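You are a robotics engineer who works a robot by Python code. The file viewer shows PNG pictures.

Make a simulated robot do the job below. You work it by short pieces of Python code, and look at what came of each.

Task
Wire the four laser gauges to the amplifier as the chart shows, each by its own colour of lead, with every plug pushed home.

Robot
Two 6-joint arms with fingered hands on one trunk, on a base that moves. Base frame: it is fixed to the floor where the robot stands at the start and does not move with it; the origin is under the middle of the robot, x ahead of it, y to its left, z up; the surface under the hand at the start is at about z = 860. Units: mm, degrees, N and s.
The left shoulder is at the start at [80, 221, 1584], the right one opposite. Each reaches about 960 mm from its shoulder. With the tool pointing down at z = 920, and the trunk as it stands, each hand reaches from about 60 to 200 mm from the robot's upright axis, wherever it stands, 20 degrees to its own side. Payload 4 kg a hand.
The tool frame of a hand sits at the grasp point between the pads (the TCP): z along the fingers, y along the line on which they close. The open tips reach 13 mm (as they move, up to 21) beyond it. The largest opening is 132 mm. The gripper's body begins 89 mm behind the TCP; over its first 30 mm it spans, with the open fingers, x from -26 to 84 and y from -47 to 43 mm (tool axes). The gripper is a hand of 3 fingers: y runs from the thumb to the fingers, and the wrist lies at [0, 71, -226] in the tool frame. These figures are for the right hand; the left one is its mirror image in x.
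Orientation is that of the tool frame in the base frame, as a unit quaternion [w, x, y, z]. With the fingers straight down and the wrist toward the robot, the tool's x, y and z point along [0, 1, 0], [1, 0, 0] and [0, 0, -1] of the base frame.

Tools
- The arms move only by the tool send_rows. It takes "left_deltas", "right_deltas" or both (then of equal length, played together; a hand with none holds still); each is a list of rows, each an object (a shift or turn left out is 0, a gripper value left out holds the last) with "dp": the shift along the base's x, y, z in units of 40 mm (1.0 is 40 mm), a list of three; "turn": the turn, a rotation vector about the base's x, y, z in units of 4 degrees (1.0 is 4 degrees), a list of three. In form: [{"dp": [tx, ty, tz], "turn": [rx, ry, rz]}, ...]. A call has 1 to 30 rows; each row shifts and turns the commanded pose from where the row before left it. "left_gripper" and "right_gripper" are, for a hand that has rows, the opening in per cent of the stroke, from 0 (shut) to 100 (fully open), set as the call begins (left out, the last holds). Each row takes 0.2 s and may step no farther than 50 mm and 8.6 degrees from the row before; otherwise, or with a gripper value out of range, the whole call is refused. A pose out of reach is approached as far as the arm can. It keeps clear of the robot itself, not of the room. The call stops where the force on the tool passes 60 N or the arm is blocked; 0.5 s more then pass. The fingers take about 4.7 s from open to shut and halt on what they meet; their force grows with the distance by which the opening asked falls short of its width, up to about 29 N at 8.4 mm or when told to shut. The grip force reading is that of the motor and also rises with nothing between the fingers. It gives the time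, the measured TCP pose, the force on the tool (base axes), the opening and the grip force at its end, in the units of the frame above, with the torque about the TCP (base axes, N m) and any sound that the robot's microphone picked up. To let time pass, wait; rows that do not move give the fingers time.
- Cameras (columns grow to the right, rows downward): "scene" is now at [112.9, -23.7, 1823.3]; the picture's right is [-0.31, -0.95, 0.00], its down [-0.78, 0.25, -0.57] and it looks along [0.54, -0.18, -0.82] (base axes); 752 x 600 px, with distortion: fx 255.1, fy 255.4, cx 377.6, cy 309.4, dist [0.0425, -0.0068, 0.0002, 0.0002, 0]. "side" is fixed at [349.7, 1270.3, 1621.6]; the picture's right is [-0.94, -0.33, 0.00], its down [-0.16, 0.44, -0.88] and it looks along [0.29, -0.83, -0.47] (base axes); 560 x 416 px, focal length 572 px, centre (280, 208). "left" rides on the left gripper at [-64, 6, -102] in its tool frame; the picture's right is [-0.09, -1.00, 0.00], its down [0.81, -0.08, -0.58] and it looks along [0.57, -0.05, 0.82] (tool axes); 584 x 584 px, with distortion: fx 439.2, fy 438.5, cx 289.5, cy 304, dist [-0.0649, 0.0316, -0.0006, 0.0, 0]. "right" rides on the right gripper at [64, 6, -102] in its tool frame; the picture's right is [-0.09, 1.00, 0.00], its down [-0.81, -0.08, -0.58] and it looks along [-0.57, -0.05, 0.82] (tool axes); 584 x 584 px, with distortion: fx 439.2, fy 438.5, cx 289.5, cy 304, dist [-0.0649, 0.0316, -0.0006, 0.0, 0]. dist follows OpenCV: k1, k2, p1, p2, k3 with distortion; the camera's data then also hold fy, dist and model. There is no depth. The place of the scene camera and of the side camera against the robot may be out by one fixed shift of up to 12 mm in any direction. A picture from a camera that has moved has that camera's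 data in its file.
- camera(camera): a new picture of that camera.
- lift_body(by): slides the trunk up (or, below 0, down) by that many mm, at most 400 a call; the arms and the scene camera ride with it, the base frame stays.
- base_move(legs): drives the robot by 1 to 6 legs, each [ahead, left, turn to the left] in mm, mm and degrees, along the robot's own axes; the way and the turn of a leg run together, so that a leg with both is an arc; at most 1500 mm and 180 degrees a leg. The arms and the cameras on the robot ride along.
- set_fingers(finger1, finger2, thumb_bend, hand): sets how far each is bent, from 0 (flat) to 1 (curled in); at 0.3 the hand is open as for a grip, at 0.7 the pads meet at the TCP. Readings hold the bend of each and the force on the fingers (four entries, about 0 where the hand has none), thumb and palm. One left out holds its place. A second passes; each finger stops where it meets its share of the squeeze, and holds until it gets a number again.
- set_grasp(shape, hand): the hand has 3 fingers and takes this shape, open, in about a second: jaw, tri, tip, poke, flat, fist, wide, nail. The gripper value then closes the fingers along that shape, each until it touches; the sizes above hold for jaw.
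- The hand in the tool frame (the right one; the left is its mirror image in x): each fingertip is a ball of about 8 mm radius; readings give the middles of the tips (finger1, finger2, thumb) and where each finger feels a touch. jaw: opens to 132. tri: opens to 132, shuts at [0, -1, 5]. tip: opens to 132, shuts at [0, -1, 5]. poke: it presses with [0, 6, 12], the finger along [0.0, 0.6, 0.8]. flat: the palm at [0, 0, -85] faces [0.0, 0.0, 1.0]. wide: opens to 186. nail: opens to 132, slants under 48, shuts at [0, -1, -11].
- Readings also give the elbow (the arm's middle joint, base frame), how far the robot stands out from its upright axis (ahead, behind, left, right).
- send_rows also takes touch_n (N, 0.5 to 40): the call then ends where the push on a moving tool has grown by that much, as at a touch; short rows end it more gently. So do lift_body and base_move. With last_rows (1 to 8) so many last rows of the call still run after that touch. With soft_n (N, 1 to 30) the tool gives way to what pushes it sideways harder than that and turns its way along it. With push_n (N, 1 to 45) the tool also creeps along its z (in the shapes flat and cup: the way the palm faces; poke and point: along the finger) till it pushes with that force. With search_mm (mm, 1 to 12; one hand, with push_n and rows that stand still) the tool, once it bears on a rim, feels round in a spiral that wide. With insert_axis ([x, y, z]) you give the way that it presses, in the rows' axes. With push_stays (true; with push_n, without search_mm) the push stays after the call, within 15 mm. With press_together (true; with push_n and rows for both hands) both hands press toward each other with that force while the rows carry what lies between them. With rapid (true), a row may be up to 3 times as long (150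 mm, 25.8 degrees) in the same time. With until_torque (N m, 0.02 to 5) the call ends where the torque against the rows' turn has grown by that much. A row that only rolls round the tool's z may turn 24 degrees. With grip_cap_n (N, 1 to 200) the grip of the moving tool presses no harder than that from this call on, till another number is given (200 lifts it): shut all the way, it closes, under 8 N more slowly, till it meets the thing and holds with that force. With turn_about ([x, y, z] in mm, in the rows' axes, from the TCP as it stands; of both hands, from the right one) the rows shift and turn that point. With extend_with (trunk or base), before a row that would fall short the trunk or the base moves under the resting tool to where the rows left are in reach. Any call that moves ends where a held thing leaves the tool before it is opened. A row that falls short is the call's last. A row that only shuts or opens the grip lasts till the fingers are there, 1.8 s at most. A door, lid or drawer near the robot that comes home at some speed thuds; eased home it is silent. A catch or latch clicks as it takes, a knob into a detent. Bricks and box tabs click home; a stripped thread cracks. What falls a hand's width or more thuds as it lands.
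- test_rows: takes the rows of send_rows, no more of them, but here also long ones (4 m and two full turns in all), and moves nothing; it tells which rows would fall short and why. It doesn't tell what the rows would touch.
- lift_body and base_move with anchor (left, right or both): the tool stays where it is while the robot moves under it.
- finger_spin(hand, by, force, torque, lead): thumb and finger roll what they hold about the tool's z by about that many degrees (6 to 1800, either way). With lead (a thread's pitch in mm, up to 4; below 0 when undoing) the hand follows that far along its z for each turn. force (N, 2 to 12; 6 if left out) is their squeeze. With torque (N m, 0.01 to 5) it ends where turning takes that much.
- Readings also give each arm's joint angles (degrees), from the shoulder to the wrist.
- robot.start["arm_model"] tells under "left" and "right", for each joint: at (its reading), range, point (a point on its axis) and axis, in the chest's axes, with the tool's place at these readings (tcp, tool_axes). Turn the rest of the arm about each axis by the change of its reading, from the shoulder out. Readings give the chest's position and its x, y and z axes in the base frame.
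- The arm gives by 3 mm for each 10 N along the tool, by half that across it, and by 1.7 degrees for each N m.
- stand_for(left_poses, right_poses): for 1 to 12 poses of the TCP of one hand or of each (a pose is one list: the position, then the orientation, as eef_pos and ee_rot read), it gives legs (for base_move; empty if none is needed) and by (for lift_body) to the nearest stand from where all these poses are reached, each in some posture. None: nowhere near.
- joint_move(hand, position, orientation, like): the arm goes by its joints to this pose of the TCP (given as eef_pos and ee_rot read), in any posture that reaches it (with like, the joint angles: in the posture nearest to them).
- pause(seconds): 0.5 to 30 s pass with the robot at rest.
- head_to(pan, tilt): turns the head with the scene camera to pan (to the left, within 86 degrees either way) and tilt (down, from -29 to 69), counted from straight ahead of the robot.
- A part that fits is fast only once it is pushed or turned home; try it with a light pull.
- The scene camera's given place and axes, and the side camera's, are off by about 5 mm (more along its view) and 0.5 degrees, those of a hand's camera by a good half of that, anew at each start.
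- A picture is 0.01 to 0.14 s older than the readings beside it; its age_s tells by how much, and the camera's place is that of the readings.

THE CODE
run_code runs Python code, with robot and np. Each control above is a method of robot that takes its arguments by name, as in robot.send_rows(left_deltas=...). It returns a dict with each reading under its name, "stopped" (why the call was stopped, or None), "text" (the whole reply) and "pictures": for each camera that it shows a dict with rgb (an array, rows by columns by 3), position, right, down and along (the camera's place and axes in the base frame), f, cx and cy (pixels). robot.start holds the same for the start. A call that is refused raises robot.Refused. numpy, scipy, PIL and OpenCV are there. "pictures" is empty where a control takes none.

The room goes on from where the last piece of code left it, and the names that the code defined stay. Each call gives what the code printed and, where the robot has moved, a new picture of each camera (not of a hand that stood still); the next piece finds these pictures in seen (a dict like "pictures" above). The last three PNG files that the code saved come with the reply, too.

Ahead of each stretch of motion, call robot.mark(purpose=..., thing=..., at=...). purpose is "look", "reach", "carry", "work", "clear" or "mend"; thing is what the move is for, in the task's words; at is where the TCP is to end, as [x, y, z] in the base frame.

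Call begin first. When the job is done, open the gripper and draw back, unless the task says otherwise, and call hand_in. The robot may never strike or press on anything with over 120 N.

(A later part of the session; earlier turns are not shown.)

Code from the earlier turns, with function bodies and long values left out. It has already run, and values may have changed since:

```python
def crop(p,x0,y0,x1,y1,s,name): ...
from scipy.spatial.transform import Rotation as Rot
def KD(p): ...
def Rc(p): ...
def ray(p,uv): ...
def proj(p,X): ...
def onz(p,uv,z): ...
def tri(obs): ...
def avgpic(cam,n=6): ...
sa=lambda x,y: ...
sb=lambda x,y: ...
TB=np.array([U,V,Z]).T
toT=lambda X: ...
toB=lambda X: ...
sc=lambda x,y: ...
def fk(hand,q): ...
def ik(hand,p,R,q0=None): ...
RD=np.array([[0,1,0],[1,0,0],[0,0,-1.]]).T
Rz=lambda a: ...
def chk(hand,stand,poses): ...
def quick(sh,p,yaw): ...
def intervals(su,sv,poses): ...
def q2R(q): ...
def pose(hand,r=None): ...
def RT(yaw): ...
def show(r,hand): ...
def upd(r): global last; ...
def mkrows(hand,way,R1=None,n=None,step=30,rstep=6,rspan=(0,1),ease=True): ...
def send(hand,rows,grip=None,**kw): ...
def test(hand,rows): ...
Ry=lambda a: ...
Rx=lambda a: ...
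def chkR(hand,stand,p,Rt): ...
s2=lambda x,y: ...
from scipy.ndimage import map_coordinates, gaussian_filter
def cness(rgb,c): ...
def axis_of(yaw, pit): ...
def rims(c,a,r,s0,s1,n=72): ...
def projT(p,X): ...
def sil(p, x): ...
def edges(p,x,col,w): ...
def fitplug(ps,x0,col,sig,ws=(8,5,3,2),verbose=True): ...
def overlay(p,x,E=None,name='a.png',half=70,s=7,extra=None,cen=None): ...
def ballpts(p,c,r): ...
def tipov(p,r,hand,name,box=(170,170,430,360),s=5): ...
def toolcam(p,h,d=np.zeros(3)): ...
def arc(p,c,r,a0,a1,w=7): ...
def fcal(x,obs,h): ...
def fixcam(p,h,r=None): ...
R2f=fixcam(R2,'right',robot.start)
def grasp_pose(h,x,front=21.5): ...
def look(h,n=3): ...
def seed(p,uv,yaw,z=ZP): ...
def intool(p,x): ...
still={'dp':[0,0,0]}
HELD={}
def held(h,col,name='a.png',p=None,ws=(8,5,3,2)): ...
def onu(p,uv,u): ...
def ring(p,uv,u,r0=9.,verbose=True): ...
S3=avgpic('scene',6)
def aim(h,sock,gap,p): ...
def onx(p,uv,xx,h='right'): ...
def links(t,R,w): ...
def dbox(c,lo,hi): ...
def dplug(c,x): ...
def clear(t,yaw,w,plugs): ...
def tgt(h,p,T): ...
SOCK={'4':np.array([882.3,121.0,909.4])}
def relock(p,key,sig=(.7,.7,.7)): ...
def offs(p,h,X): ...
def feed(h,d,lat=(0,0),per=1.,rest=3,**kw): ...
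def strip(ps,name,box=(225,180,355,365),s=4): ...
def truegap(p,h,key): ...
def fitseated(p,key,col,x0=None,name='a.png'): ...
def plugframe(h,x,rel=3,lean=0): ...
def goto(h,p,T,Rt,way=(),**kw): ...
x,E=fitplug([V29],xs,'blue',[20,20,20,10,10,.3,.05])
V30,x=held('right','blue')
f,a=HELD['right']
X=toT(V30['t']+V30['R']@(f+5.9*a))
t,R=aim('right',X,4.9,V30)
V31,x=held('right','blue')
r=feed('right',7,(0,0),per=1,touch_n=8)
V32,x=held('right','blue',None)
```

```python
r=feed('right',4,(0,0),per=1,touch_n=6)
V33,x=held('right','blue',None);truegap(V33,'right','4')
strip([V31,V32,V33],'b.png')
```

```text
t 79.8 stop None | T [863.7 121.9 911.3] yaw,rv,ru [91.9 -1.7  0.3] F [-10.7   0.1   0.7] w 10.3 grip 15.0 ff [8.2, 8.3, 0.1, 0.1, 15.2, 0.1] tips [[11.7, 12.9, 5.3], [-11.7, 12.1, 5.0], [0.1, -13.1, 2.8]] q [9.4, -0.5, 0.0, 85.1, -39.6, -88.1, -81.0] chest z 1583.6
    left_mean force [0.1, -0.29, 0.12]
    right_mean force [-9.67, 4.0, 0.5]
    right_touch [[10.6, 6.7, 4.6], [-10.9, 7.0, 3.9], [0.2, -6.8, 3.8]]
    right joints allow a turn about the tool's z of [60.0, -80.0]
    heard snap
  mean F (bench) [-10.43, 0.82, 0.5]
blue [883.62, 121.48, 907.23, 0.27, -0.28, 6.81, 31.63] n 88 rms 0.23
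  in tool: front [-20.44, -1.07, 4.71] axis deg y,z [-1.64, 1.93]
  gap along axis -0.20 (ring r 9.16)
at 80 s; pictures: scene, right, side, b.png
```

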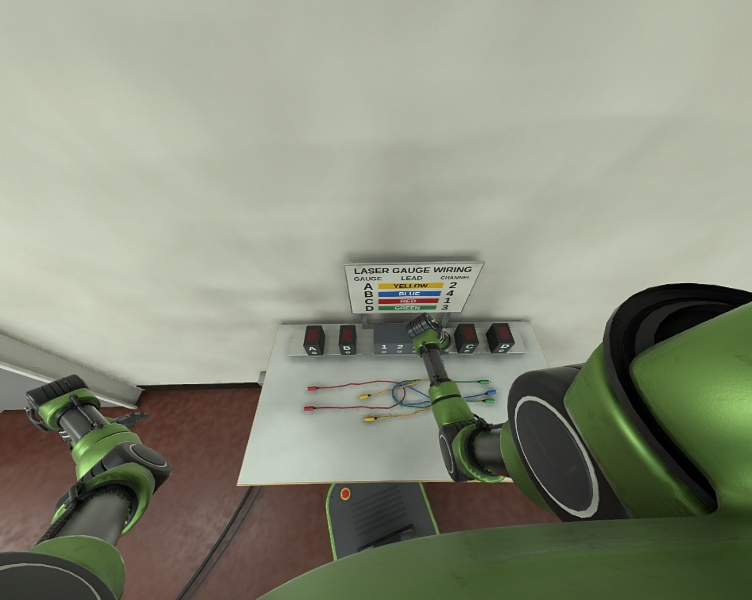

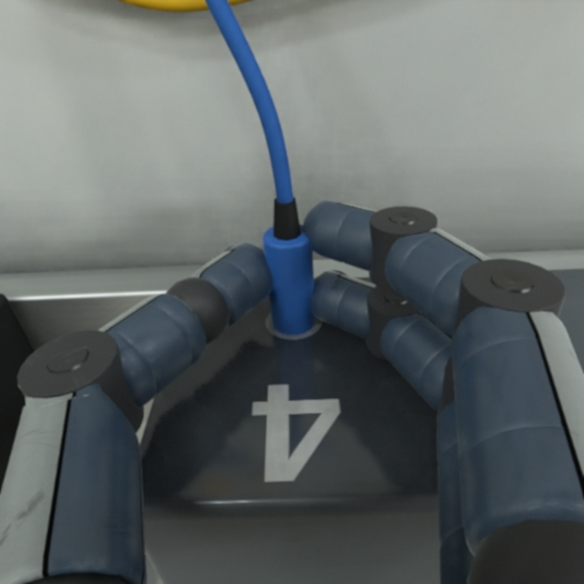

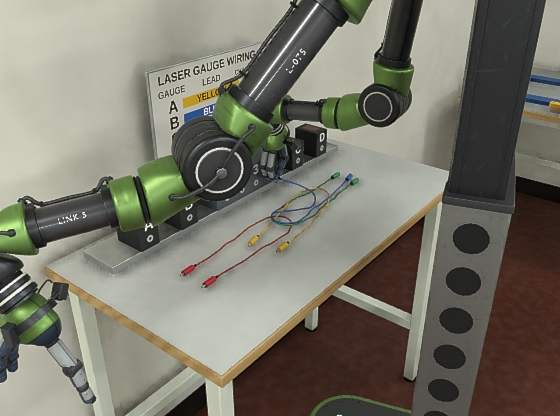

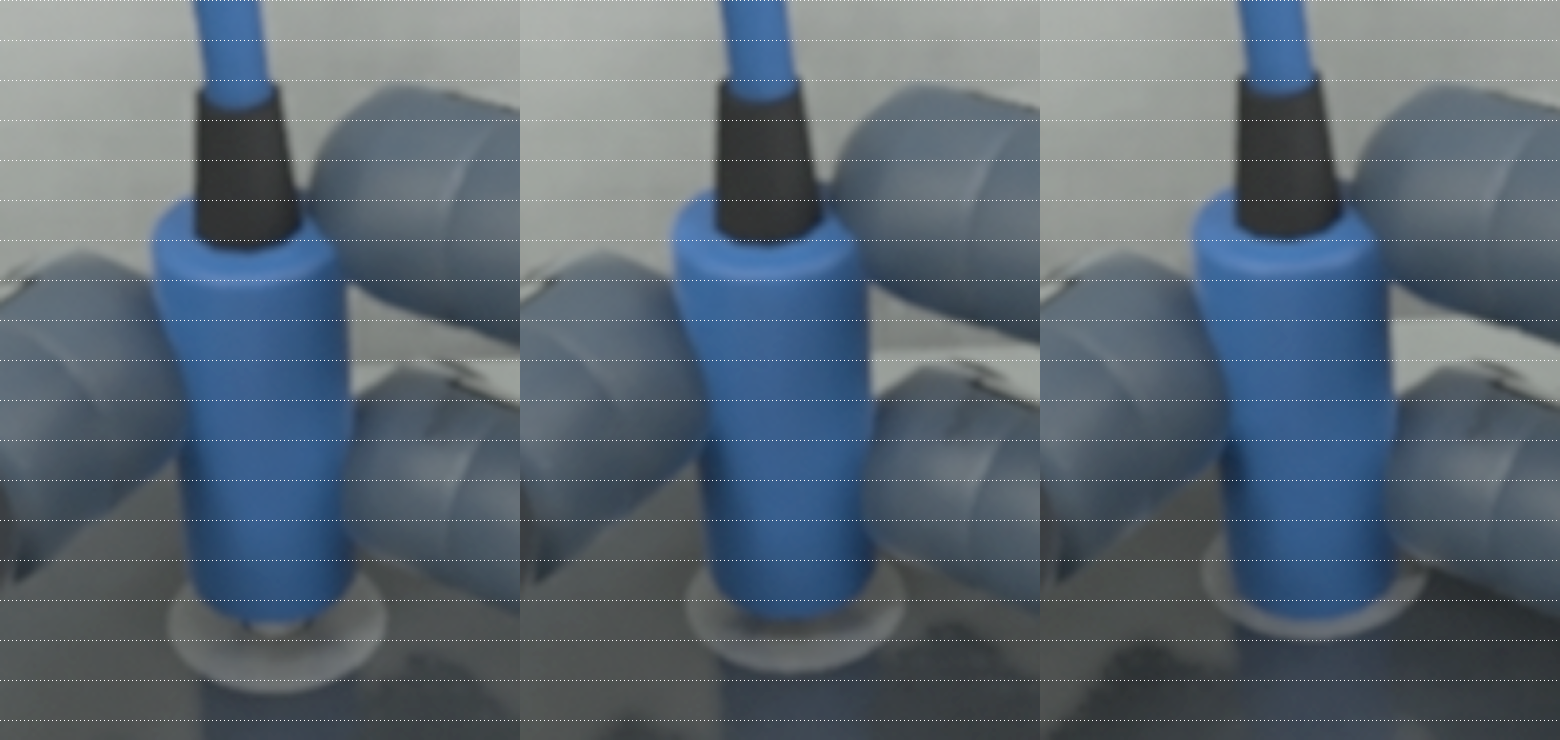

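```python
r=feed('right',-8.5,(0,0),per=2.2)
V34,x=held('right','blue',None);truegap(V34,'right','4')
S4_=avgpic('scene',6);crop(S4_,280,310,540,440,5,'a.png')
D4=avgpic('side',6);crop(D4,250,140,380,240,9,'b.png')
```

```text
t 81.3 stop None | T [863.1 121.9 912.6] yaw,rv,ru [92.  -2.1  0.4] F [ 3.7  1.2 -2.1] w 10.3 grip 15.1 ff [6.9, 7.4, 0.1, 0.0, 13.5, 0.0] tips [[11.7, 12.9, 5.3], [-11.7, 12.1, 5.0], [0.1, -13.1, 2.8]] q [9.3, -1.5, 0.0, 86.6, -39.6, -88.0, -80.8] chest z 1583.7
    left_mean force [0.26, 0.67, 0.09]
    right_mean force [3.95, -0.72, -2.34]
    right_touch [[10.4, 7.4, 4.2], [-10.8, 7.1, 6.2], [0.0, -7.7, 4.9]]
    right joints allow a turn about the tool's z of [50.0, -80.0]
  mean F (bench) [3.98, 0.54, -2.34]
blue [883.16, 121.47, 908.06, 0.0, 0.13, 6.74, 31.29] n 87 rms 0.28
  in tool: front [-20.8, -1.05, 4.76] axis deg y,z [-2.02, 2.0]
  gap along axis -0.42 (ring r 9.09)
at 81 s; pictures: scene, side, a.png, b.png
```

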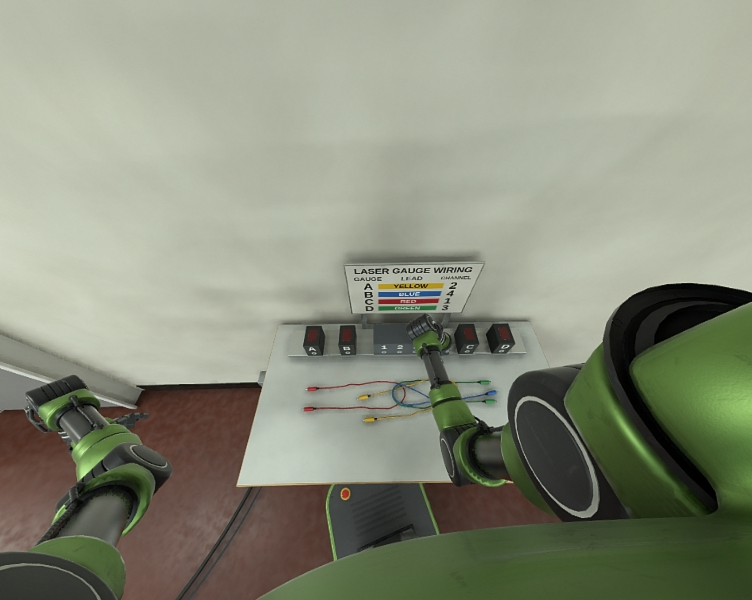

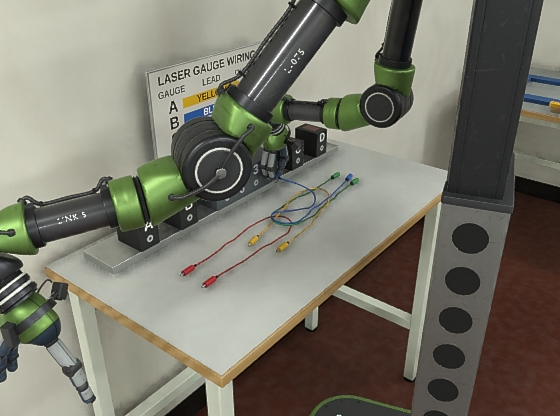

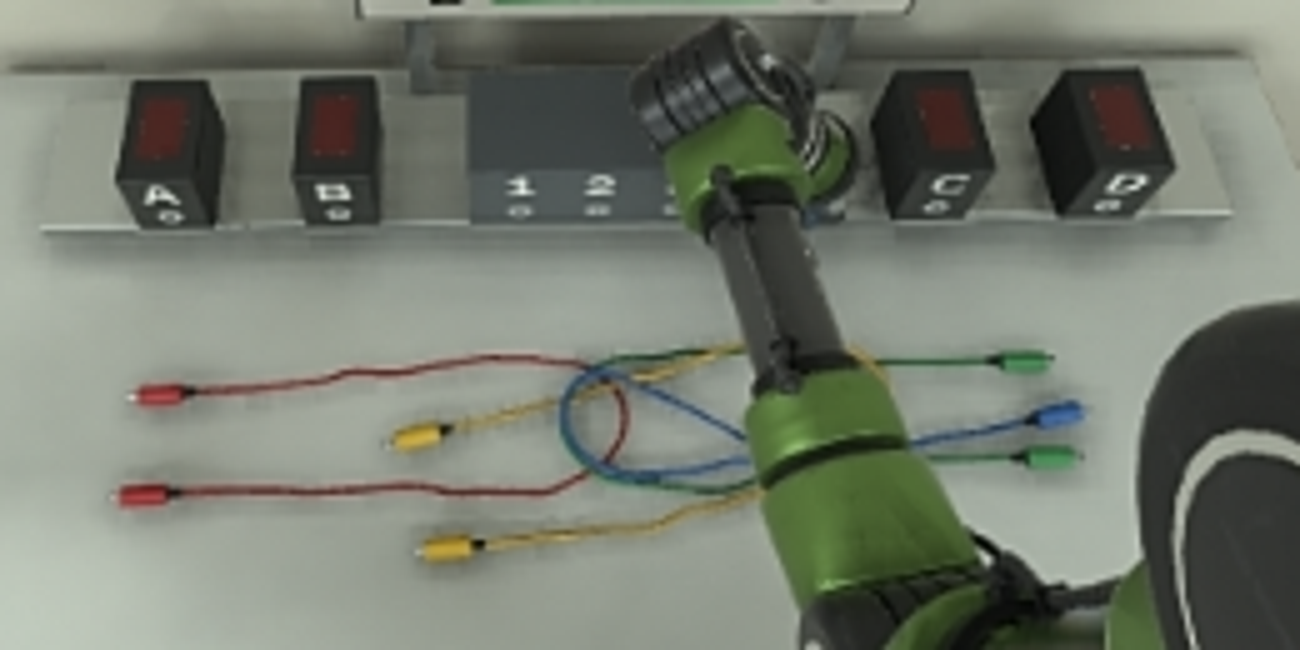

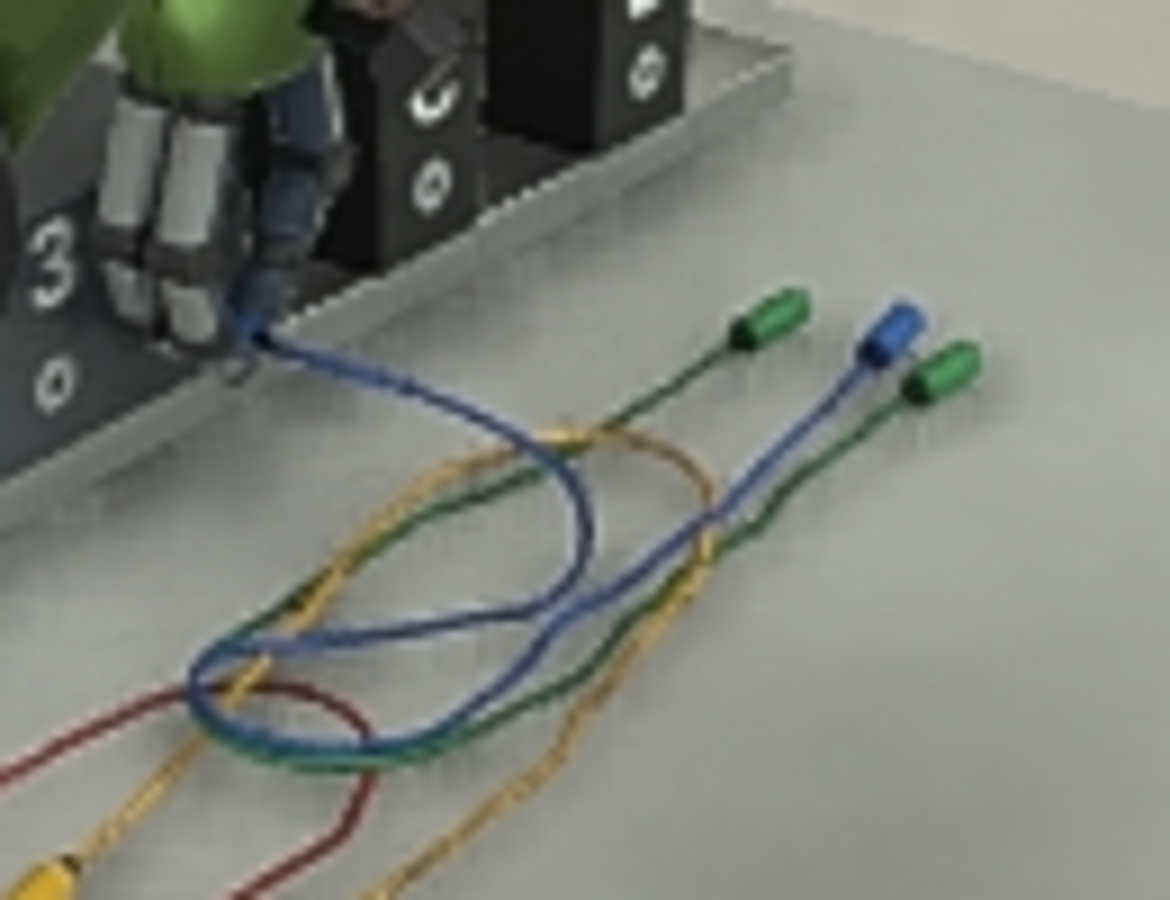

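```python
xg1,_=fitplug([R2f],seed(R2f,(497,147),-92),'green',[50,50,.01,20,.01,2,5])
xg2,_=fitplug([R2f],seed(R2f,(368,113),-92),'green',[50,50,.01,20,.01,2,5])
s5=lambda x,y:(280+(x+.5)/5-.5,310+(y+.5)/5-.5)
for n,uv in [('g1',(1024,360)),('g2',(1052,457)),('b2',(1061,413)),('y1',(417,436)),('y2',(449,548)),('r1',(160,394)),('r2',(143,495))]: print(n,toT(onz(S4_,s5(*uv),867)))
for n,uv in [('A',(171,217)),('B',(340,213)),('1',(519,210)),('2',(597,210)),('C',(938,206)),('D',(1107,205))]: print(n,toT(onz(S4_,s5(*uv),909.4)))
print('3',toT(onz(S3,s5(675,208),909.4)))
FR=20.7
def hoverpose(x,z,rel=2):
    g=x[:3]-FR*axis_of(x[3],0);g[2]=z;return g,x[3]+90+rel
g,yaw=hoverpose(xg1,893);p0=toT(pose('right')[0])
rows=[still]*3+mkrows('right',[toB(p0+[-12,0,32]),toB((800,0,925)),toB(g)],RT(yaw),n=18,rspan=(.13,1));test('right',rows)
```

```text
green [774.67, -83.38, 867.0, -91.89, 0.0, 6.71, 31.73] n 122 rms 0.17
green [705.67, -83.02, 867.0, -90.65, 0.0, 6.79, 31.69] n 127 rms 0.18
g1 [788.5 -74.4 867. ]
g2 [717.6 -75.7 867. ]
b2 [748.9 -91.  867. ]
y1 [737.9 384.8 867. ]
y2 [661.2 361.1 867. ]
r1 [772.6 577.3 867. ]
r2 [701.  579.6 867. ]
A [896.2 576.6 909.4]
B [897.  445.6 909.4]
1 [897.1 305.7 909.4]
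2 [896.2 244.6 909.4]
C [896.  -21.6 909.4]
D [ 895.5 -152.2  909.4]
3 [896.2 183.3 909.4]
every row is in reach
right fingertips at the last pose, as now bent (base frame): [[731.0, -292.0, 889.0], [723.0, -314.0, 889.0], [703.0, -295.0, 891.0]]
at 81 s; pictures: scene, side
```

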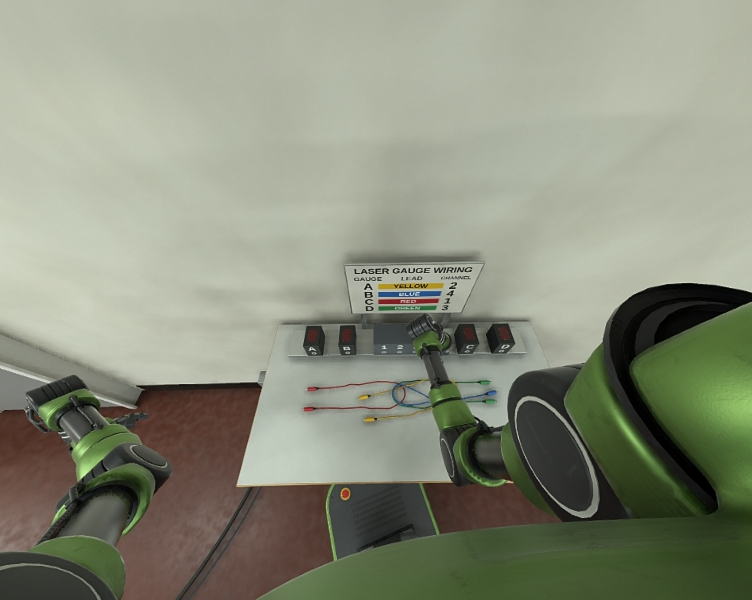

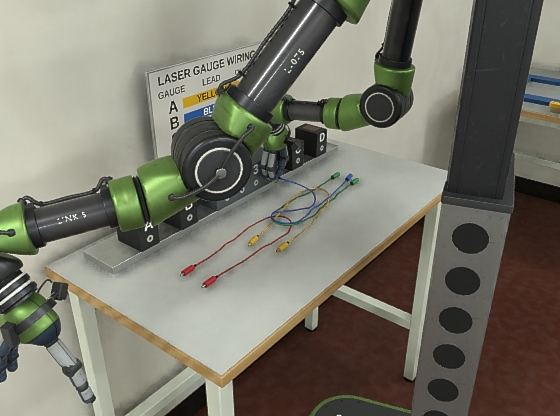

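```python
for k,v in {'3':181,'2':241,'1':301,'B':441,'A':571,'C':-19,'D':-149}.items(): SOCK[k]=np.array([882.3+.006*(v-121),v,909.4])
BOX=[((888,-250,800),(990,690,880)),((882.3,81,880),(970,341,970)),((1000,-5,880),(1020,430,1260)),((1045,-2000,0),(1200,2000,2000))]+[((SOCK[k][0],SOCK[k][1]-32,880),(970,SOCK[k][1]+32,962)) for k in 'ABCD']
SEATED=['4']
def pathcheck(rows,w=24,h='right'):
    t,R=pose(h);t=toT(t);R=TB.T@R;out=[];out2=[]
    for r_ in rows:
        t=t+toT(np.array(r_['dp'])*40);R=Rot.from_rotvec(np.radians(toT(np.array(r_.get('turn',[0,0,0]))*4))).as_matrix()@R
        L=sum(links(t,R,w),[])+[(t+R@np.array(c),rr) for c,rr in [((0,0,-125),42),((64,6,-108),22),((0,71,-226),65),((0,35,-180),45)]]
        out.append(min(dbox(c,lo,hi)-rr for c,rr in L for lo,hi in BOX));out2.append(min(dplug(c,np.r_[SOCK[k],0,0])-rr for c,rr in L for k in SEATED))
    print('clear boxes',np.round(out).astype(int),'\n plugs',np.round(out2).astype(int))
robot.mark(purpose='clear',thing='blue plug in channel 4',at=toB(p0+[-24,0,32]).tolist())
r=send('right',[still]*2,grip=22)
V35=look('right');fitseated(V35,'4','blue',name='b.png')
p0=toT(pose('right')[0])
rows=goto('right',V35,g,Rz(yaw)@RD,[p0+[-22,0,32],(795,0,925)],n=18,rspan=(.15,.95));pathcheck(rows)
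robot.mark(purpose='reach',thing='plug of the green lead',at=toB((g[0],g[1],873)).tolist())
r=send('right',rows)
V36=look('right');xg1,E=fitplug([V36],xg1,'green',[50,50,.01,20,.01,2,5],ws=(14,10,8,5,3,2));intool(V36,xg1);overlay(V36,xg1,E[0],'a.png',100,5)
```

```text
t 83.1 stop None | T [861.6 121.  914.4] yaw,rv,ru [91.8 -2.   0.4] F [ 0.3 -0.1  0.3] w 23.0 grip 0.1 ff [0.0, 0.1, 0.0, 0.0, 0.0, 0.0] tips [[12.2, 17.6, 4.8], [-11.7, 20.0, 3.8], [-0.3, -19.0, 3.3]] q [9.3, -1.4, 0.0, 86.4, -39.6, -88.2, -80.9] chest z 1583.1
    left_mean force [-0.03, 0.17, 0.12]
    right_mean force [0.68, 0.03, -0.41]
    right joints allow a turn about the tool's z of [50.0, -80.0]
ring [882.3, 121.51, 909.23] r 9.081 n 38 med 0.05
  socket here [881.81, 121.53, 909.82]
  seated: gap 0.33 yaw 0.2 pitch -5.5 dv -0.10 r 6.71 L 31.65 n 169
  in tool: front [-20.3, -0.97, 4.24] axis deg y,z [-1.65, 7.51]
clear boxes [ 2  6 11 18 23 25 25 25 28 38 30 32 36 40 44 46 48 49] 
 plugs [  4   6  10  14  13  16  27  42  52  66  82  99 115 130 132 135 137 138]
Traceback (most recent call last):
  File "code49", line 18, in <module>
    r=send('right',rows)
  File "code5", line 35, in send
    r=upd(robot.send_rows(**a,**kw));show(r,hand);return r
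          ~~~~~~~~~~~~~~~^^^^^^^^^^
Refused: row 7 steps farther than a row can; nothing moved
at 83 s; pictures: scene, right, side, b.png
```

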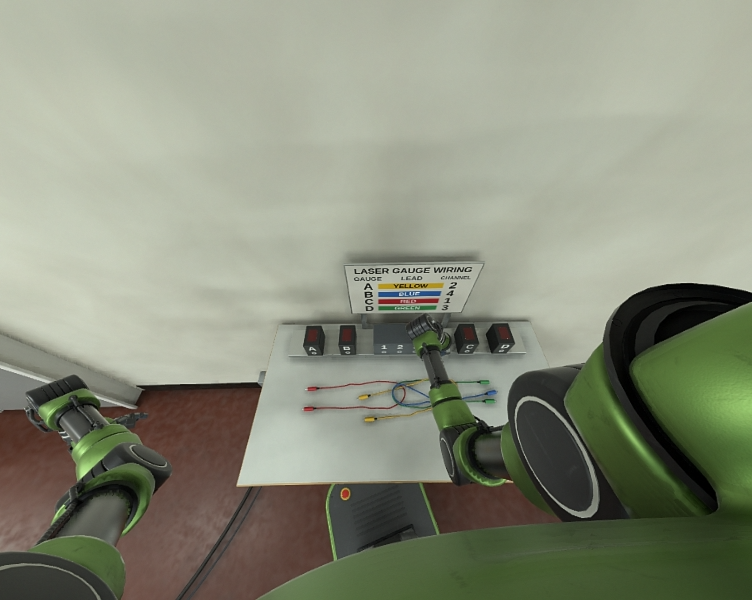

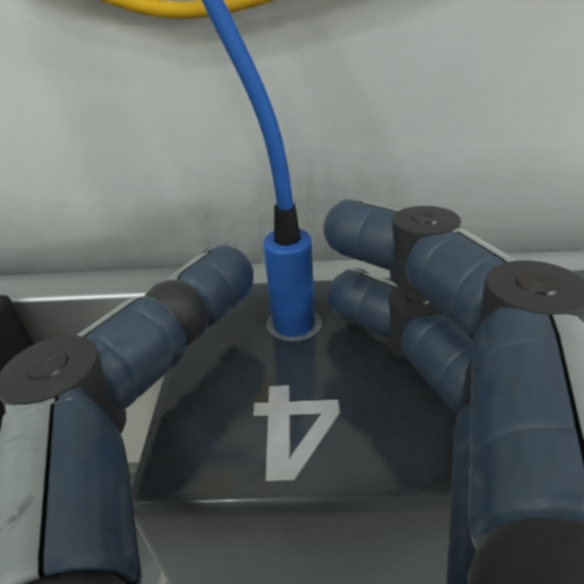

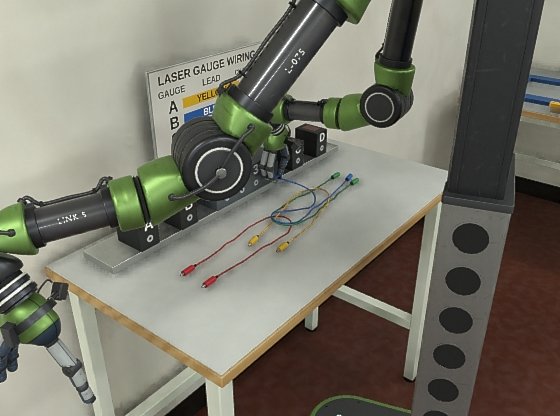

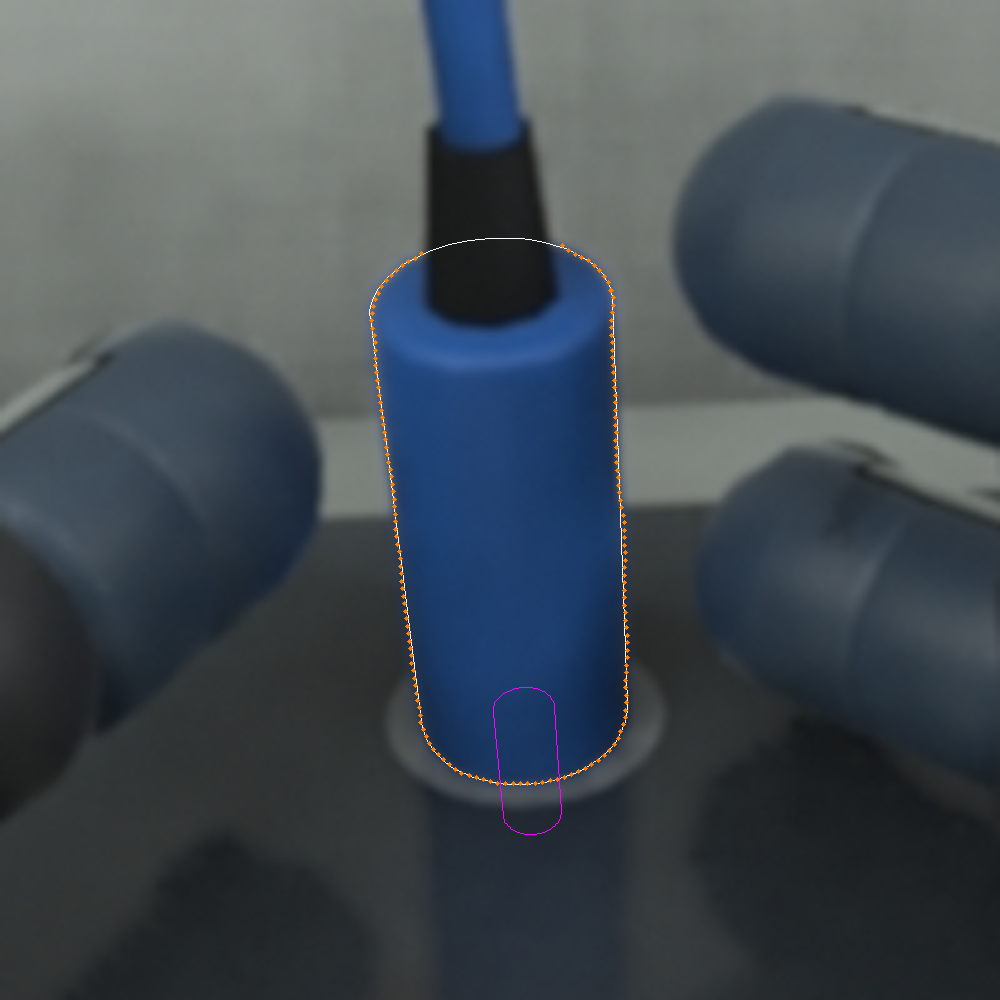

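```python
rows=goto('right',V35,g,Rz(yaw)@RD,[p0+[-22,0,32],(795,0,925)],rstep=8,rspan=(.13,.98))
r=send('right',rows)
V36=look('right');xg1,E=fitplug([V36],xg1,'green',[50,50,.01,20,.01,2,5],ws=(14,10,8,5,3,2));intool(V36,xg1);overlay(V36,xg1,E[0],'a.png',100,5)
```

```text
t 87.7 stop None | T [774.5 -63.9 892.9] yaw,rv,ru [ 0.2 -0.2 -0.3] F [-0.1 -0.3 -0.1] w 23.0 grip 0.1 ff [0.0, 0.1, 0.0, 0.1, 0.1, 0.0] tips [[12.2, 17.6, 4.8], [-11.7, 20.0, 3.8], [-0.3, -19.0, 3.3]] q [46.7, 6.3, 0.0, 73.9, -20.6, -114.4, -32.6] chest z 1583.3
    right joints allow a turn about the tool's z of [0.0, -140.0]
green [773.72, -84.55, 867.0, -91.39, -0.0, 6.83, 31.83] n 95 rms 0.13
  in tool: front [-20.81, -0.84, 25.34] axis deg y,z [-1.62, 0.24]
at 88 s; pictures: scene, right, side, a.png
```

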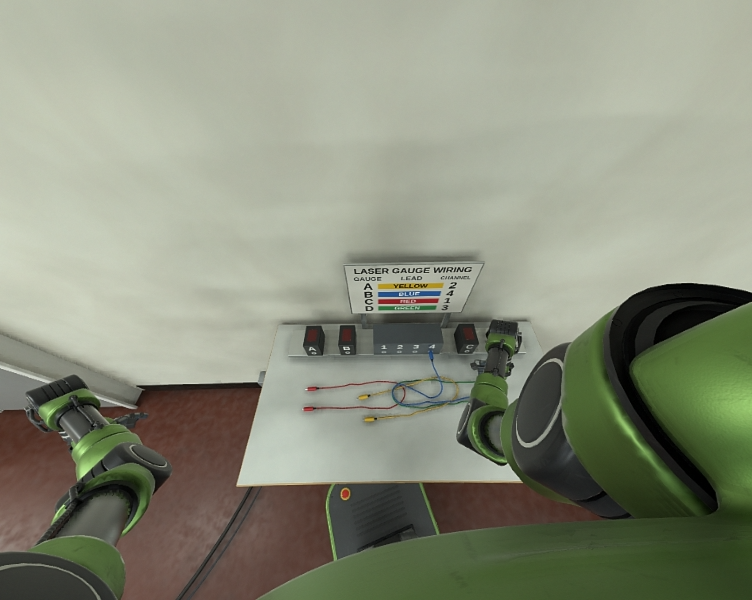

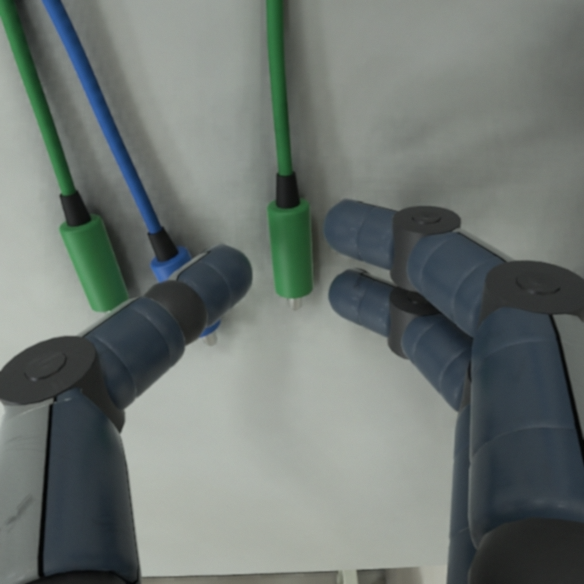

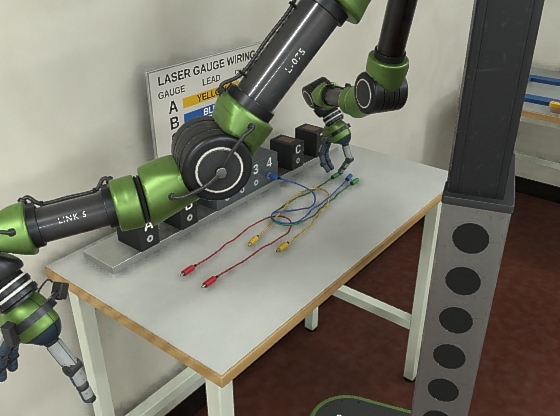

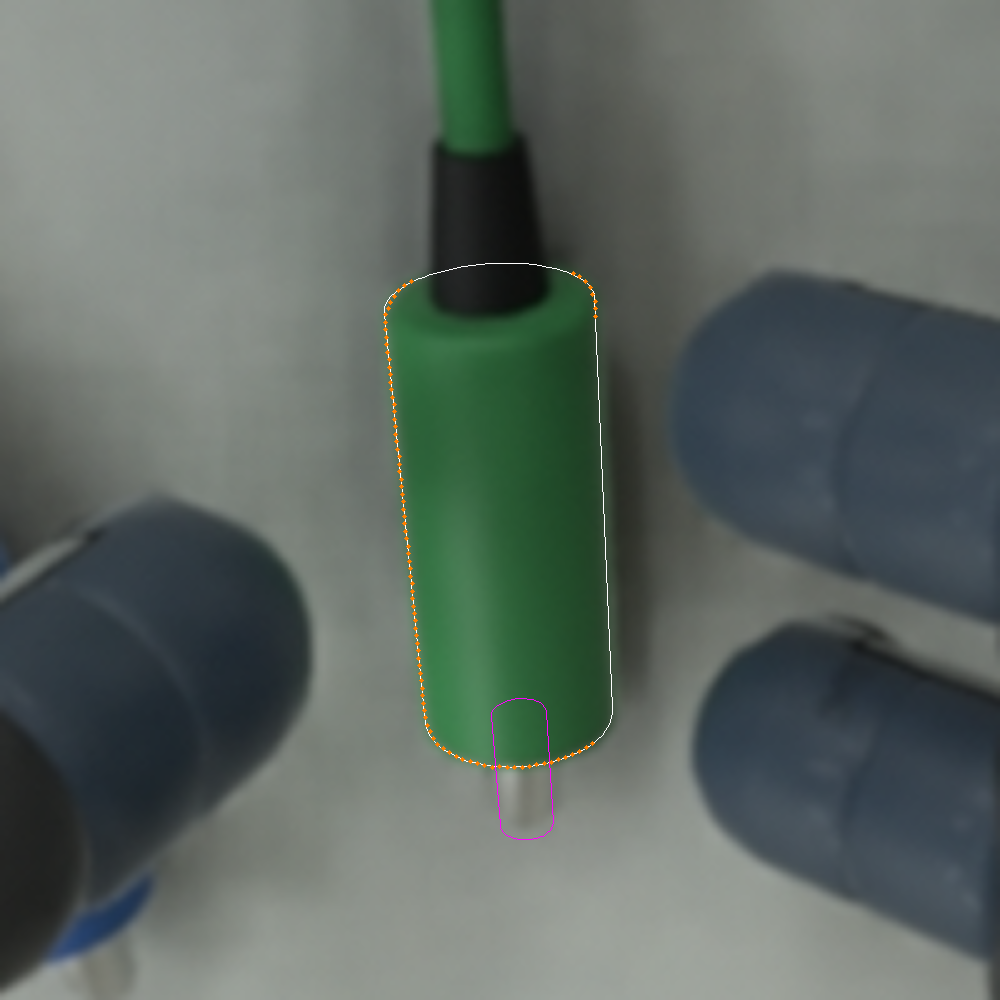

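```python
def edges(p,x,col,w):
    C=gaussian_filter(cness(p['rgb'],col),0.6);poly,eq=sil(p,x);out=[];thr={'blue':28,'green':16,'red':32,'yellow':32}[col]
    pp=np.r_[poly,poly[:1]];s=np.r_[0,np.cumsum(np.linalg.norm(np.diff(pp,axis=0),axis=1))]
    for si in np.arange(0,s[-1],1.5):
        q=np.array([np.interp(si,s,pp[:,0]),np.interp(si,s,pp[:,1])]);n=eq[np.argmax(eq[:,:2]@q+eq[:,2]),:2]
        if min(q)<3 or max(q)>580: continue
        t=np.arange(-w-3,w+3.01,.25);L=q+np.outer(t,n);v=map_coordinates(C,[L[:,1],L[:,0]],order=1,mode='nearest')
        g=-np.gradient(gaussian_filter(v,2));i=12+np.argmax(g[12:-12])
        if i in(12,len(t)-13) or v[i-12]-v[i+12]<thr: continue
        o=np.clip(L[i+12].round().astype(int),0,583);c=p['rgb'][o[1],o[0]].astype(float)
        if c[2]>(1.36 if col=='blue' else 1.12)*c[0] or c.sum()<95: continue
        d=.5*(g[i-1]-g[i+1])/(g[i-1]-2*g[i]+g[i+1]-1e-9);out.append(q+n*(t[i]+.25*d))
    return np.array(out).reshape(-1,2)
def fitpressed(p,x,col,name='a.png',zt=5.9):
    x=x.copy();x[2]=toT(p['t'])[2]-zt
    x,E=fitplug([p],x,col,[50,50,.01,20,.01,.3,.5],ws=(10,8,5,3,2));HELD['right']=intool(p,x)
    if name: overlay(p,x,E[0],name,100,5)
    return x
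def setdown(p,x,col,shift=0):
    g,yaw=hoverpose(x,871.3);g=g+shift*(Rz(yaw)@[1,0,0])
    g1=g.copy();g1[2]=max(878,toT(p['t'])[2]-10)
    r=send('right',goto('right',p,g,Rz(yaw)@RD,[g1],n=7,rspan=(0,.6))+[still]*2)
    q=look('right');return q,fitpressed(q,x,col)
V37,x=setdown(V36,xg1,'green',.5)
```

```text
t 89.9 stop None | T [775.1 -64.9 874.5] yaw,rv,ru [ 0.8  0.2 -0.1] F [-0.9  1.1  7.8] w 21.7 grip 0.1 ff [0.0, 0.0, 0.1, 0.0, 7.2, 0.1] tips [[12.2, 17.6, 4.8], [-11.7, 20.0, 3.8], [-0.3, -19.0, 3.3]] q [46.8, 7.9, 0.0, 68.5, -20.4, -111.2, -31.9] chest z 1582.9
    left_mean force [0.06, 0.13, 0.04]
    right_mean force [-0.36, 1.14, 6.56]
    right_touch [None, None, [0.2, -20.9, 15.4]]
    right joints allow a turn about the tool's z of [210.0, -140.0]
green [774.27, -83.45, 868.64, -91.23, -0.0, 6.87, 31.55] n 138 rms 0.2
  in tool: front [-19.27, -0.7, 5.9] axis deg y,z [-1.94, 0.0]
at 90 s; pictures: scene, right, side, a.png
```

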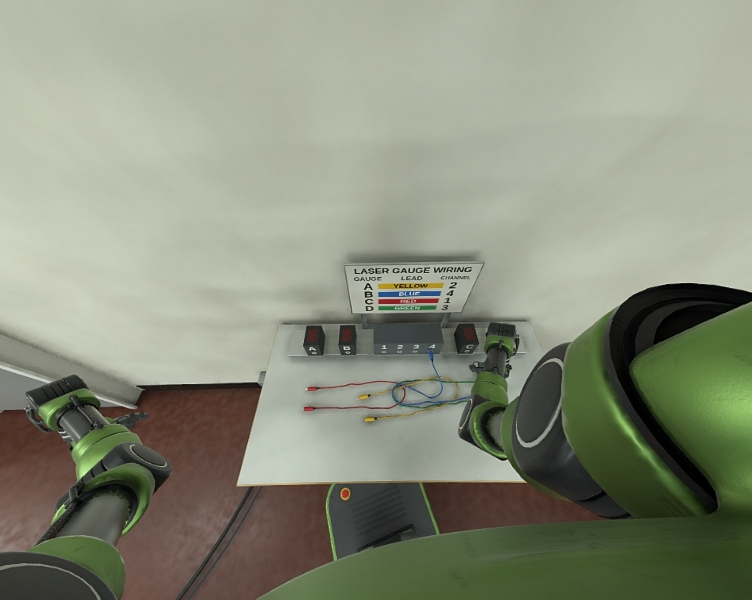

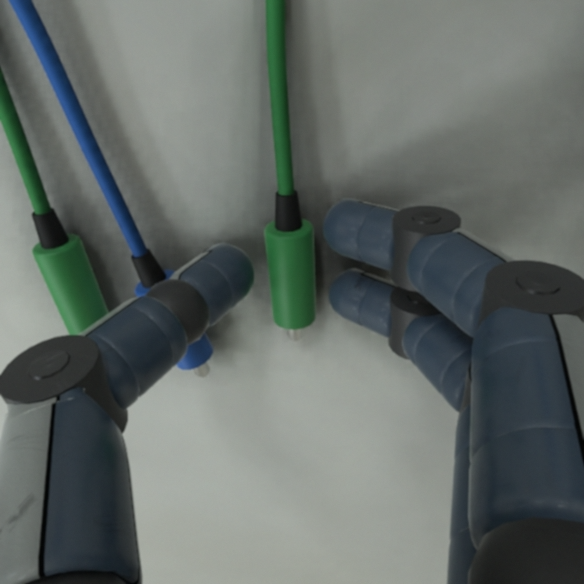

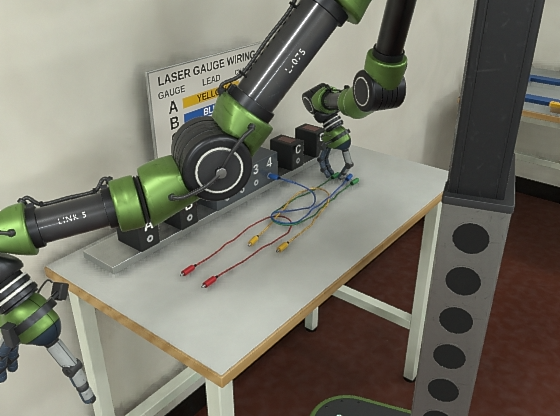

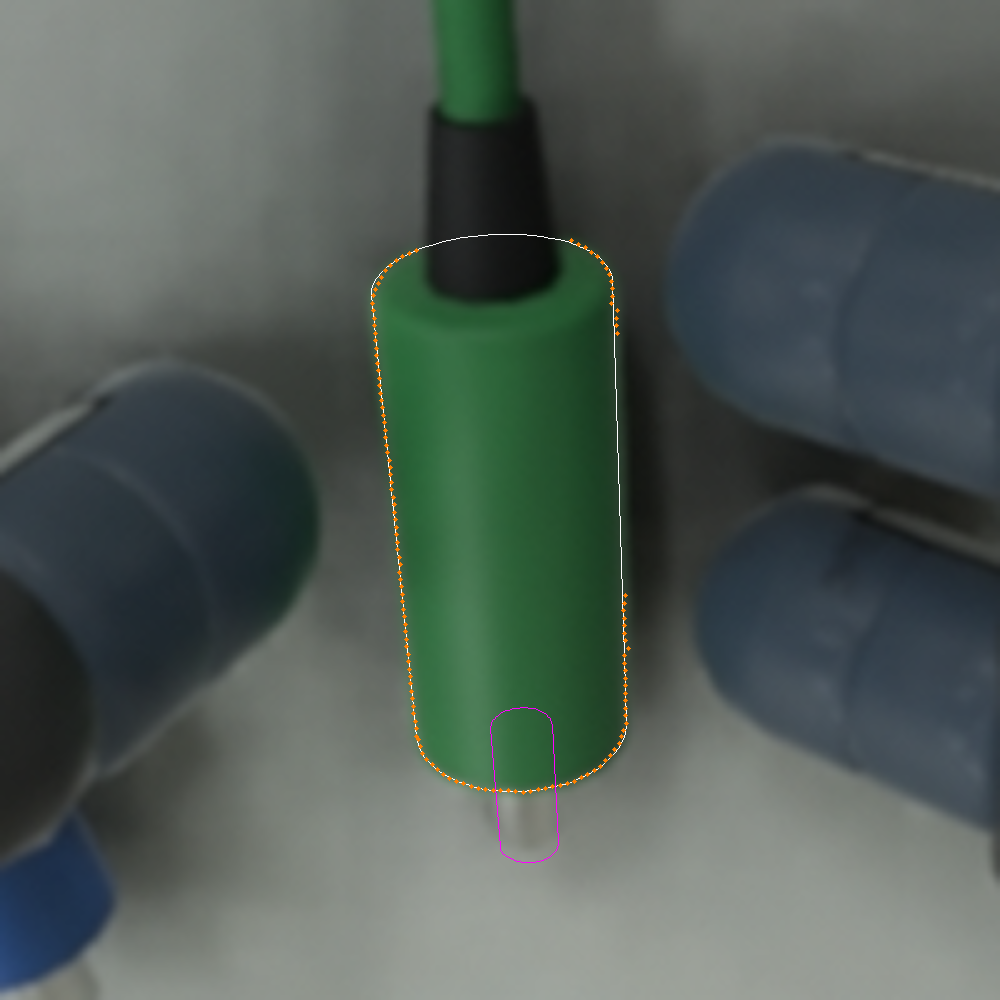

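```python
r=send('right',[{'dp':[0,0,-1/40]}]*2+[still]*2,grip=17.5)
V38=look('right');x=fitpressed(V38,x,'green');print(toT(V38['raw'][0]),toT(V38['raw'][2]))
```

```text
t 91.3 stop None | T [775.2 -63.8 872.3] yaw,rv,ru [ 0.8 -0.1 -0.1] F [0.4 0.8 8.3] w 17.9 grip 0.9 ff [2.4, 2.1, 0.0, 0.0, 5.0, 0.0] tips [[12.1, 14.6, 4.5], [-12.1, 13.9, 5.0], [0.3, -14.5, 2.6]] q [46.7, 7.9, 0.0, 68.4, -20.2, -110.7, -31.7] chest z 1582.9
    left_mean force [-0.22, 0.01, 0.2]
    right_mean force [0.37, 0.36, 8.02]
    right_touch [[10.6, 11.3, 10.3], [-10.6, 11.2, 11.4], [-0.6, -12.6, 11.4]]
    right joints allow a turn about the tool's z of [210.0, -140.0]
green [775.51, -84.35, 866.27, -90.09, -0.0, 6.9, 31.94] n 82 rms 0.2
  in tool: front [-20.77, -0.26, 5.9] axis deg y,z [-0.83, 0.01]
[775.2 -63.8 872.3] [775.7 -63.4 872. ]
at 91 s; pictures: scene, right, side, a.png
```

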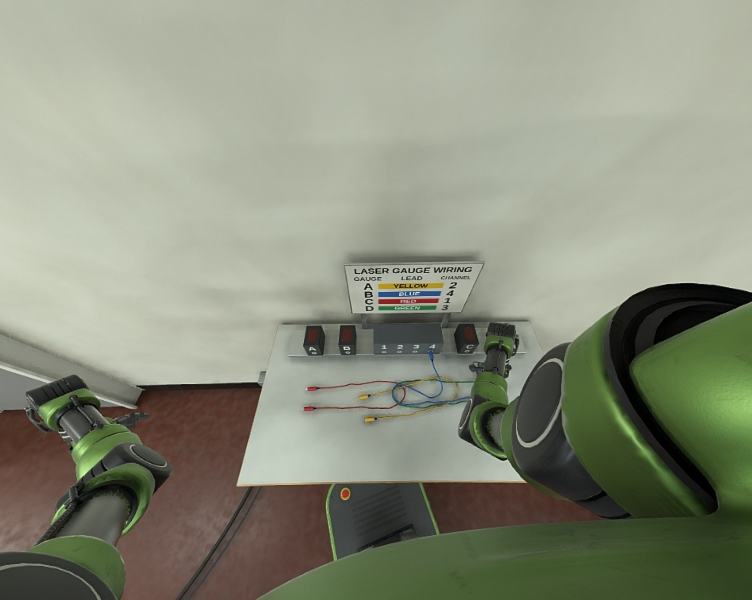

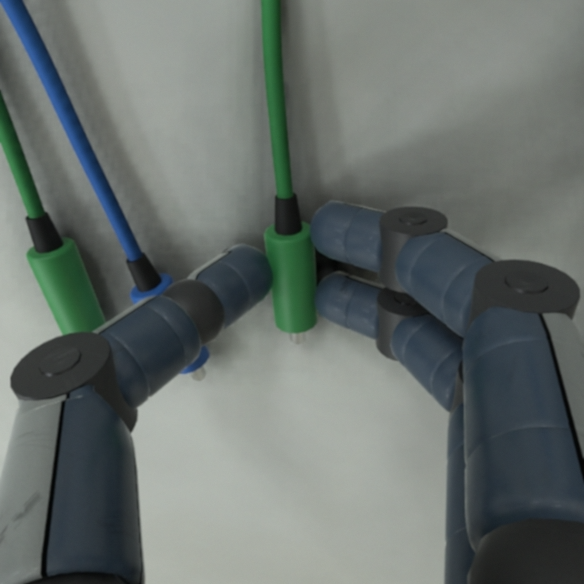

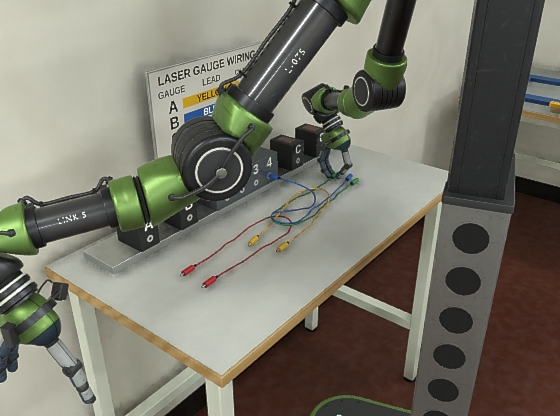

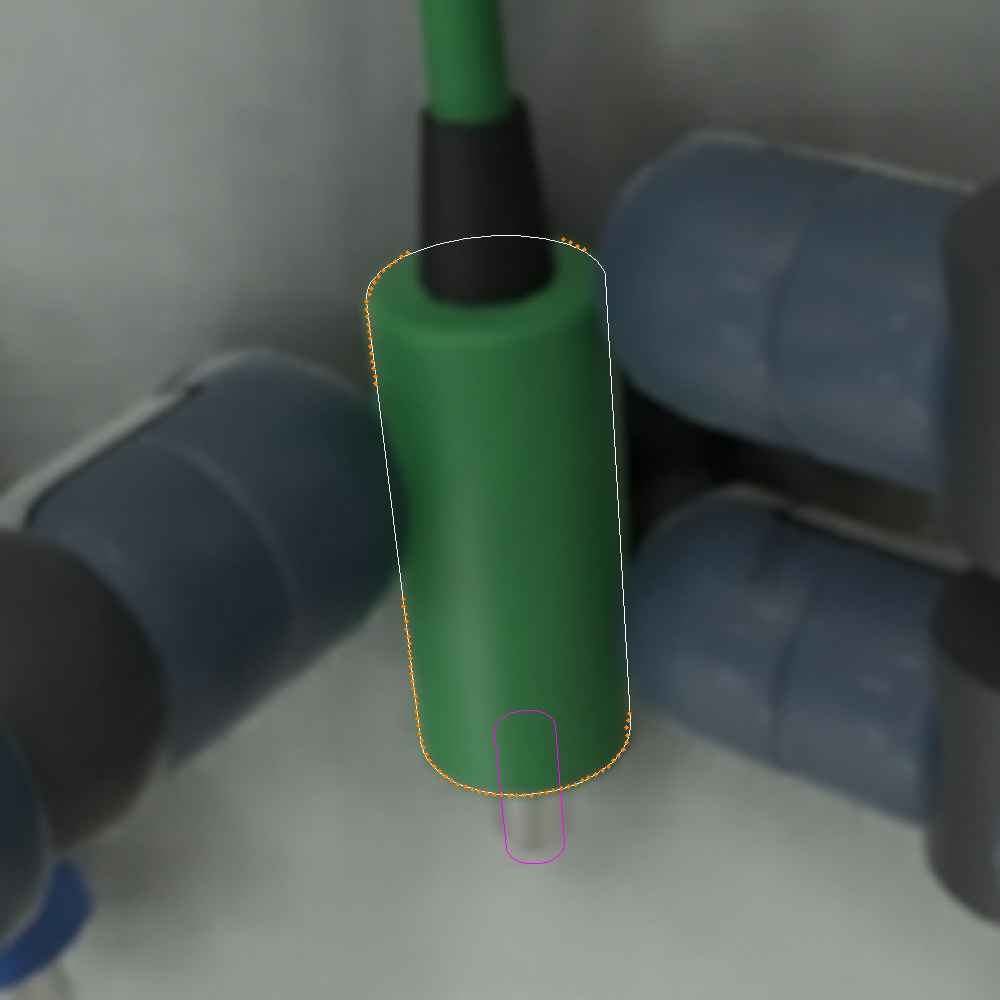

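```python
r=send('right',[still]*3,grip=0,grip_cap_n=14)
V39=look('right');x=fitpressed(V39,x,'green',zt=5.5);print(toT(V39['raw'][0]),toT(V39['raw'][2]))
t,R=aim('right',SOCK['D'],17,V39);t=t+[0,0,3.5];p0=pose('right')[0]
rows=mkrows('right',[p0+toB((2,-6,30)),t-toB((30,0,0)),t],R,rstep=8,rspan=(.1,.88));pathcheck(rows,10);test('right',rows)
```

```text
t 92.2 stop None | T [776.2 -63.4 871.6] yaw,rv,ru [ 0.8 -0.3 -0. ] F [1.3 0.8 7.1] w 17.3 grip 14.1 ff [7.3, 7.1, 0.1, 0.0, 10.7, 0.1] tips [[11.9, 14.4, 2.1], [-12.8, 12.6, 2.7], [-0.1, -11.8, 2.0]] q [46.8, 7.8, 0.0, 68.3, -20.2, -110.6, -31.7] chest z 1582.8
    left_mean force [0.11, 0.27, 0.25]
    right_mean force [0.84, 0.48, 7.37]
    right_touch [[11.3, 8.9, 7.2], [-11.0, 8.6, 7.6], [0.4, -6.5, 3.6]]
    right joints allow a turn about the tool's z of [210.0, -140.0]
green [776.45, -84.42, 865.99, -89.98, -0.0, 6.86, 32.01] n 73 rms 0.19
  in tool: front [-21.01, 0.07, 5.49] axis deg y,z [-0.75, -0.03]
[776.2 -63.4 871.6] [776.  -63.5 871.4]
clear boxes [56 55 55 55 55 55 54 52 51 50 47 45 43 41 39 37 34 29 24 20 17 17] 
 plugs [128 129 131 134 140 148 158 168 174 179 185 191 198 205 212 218 219 220 220 220 220 220]
every row is in reach
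right fingertips at the last pose, as now bent (base frame): [[747.0, -385.0, 913.0], [770.0, -394.0, 913.0], [750.0, -414.0, 914.0]]
at 92 s; pictures: scene, side, a.png
```

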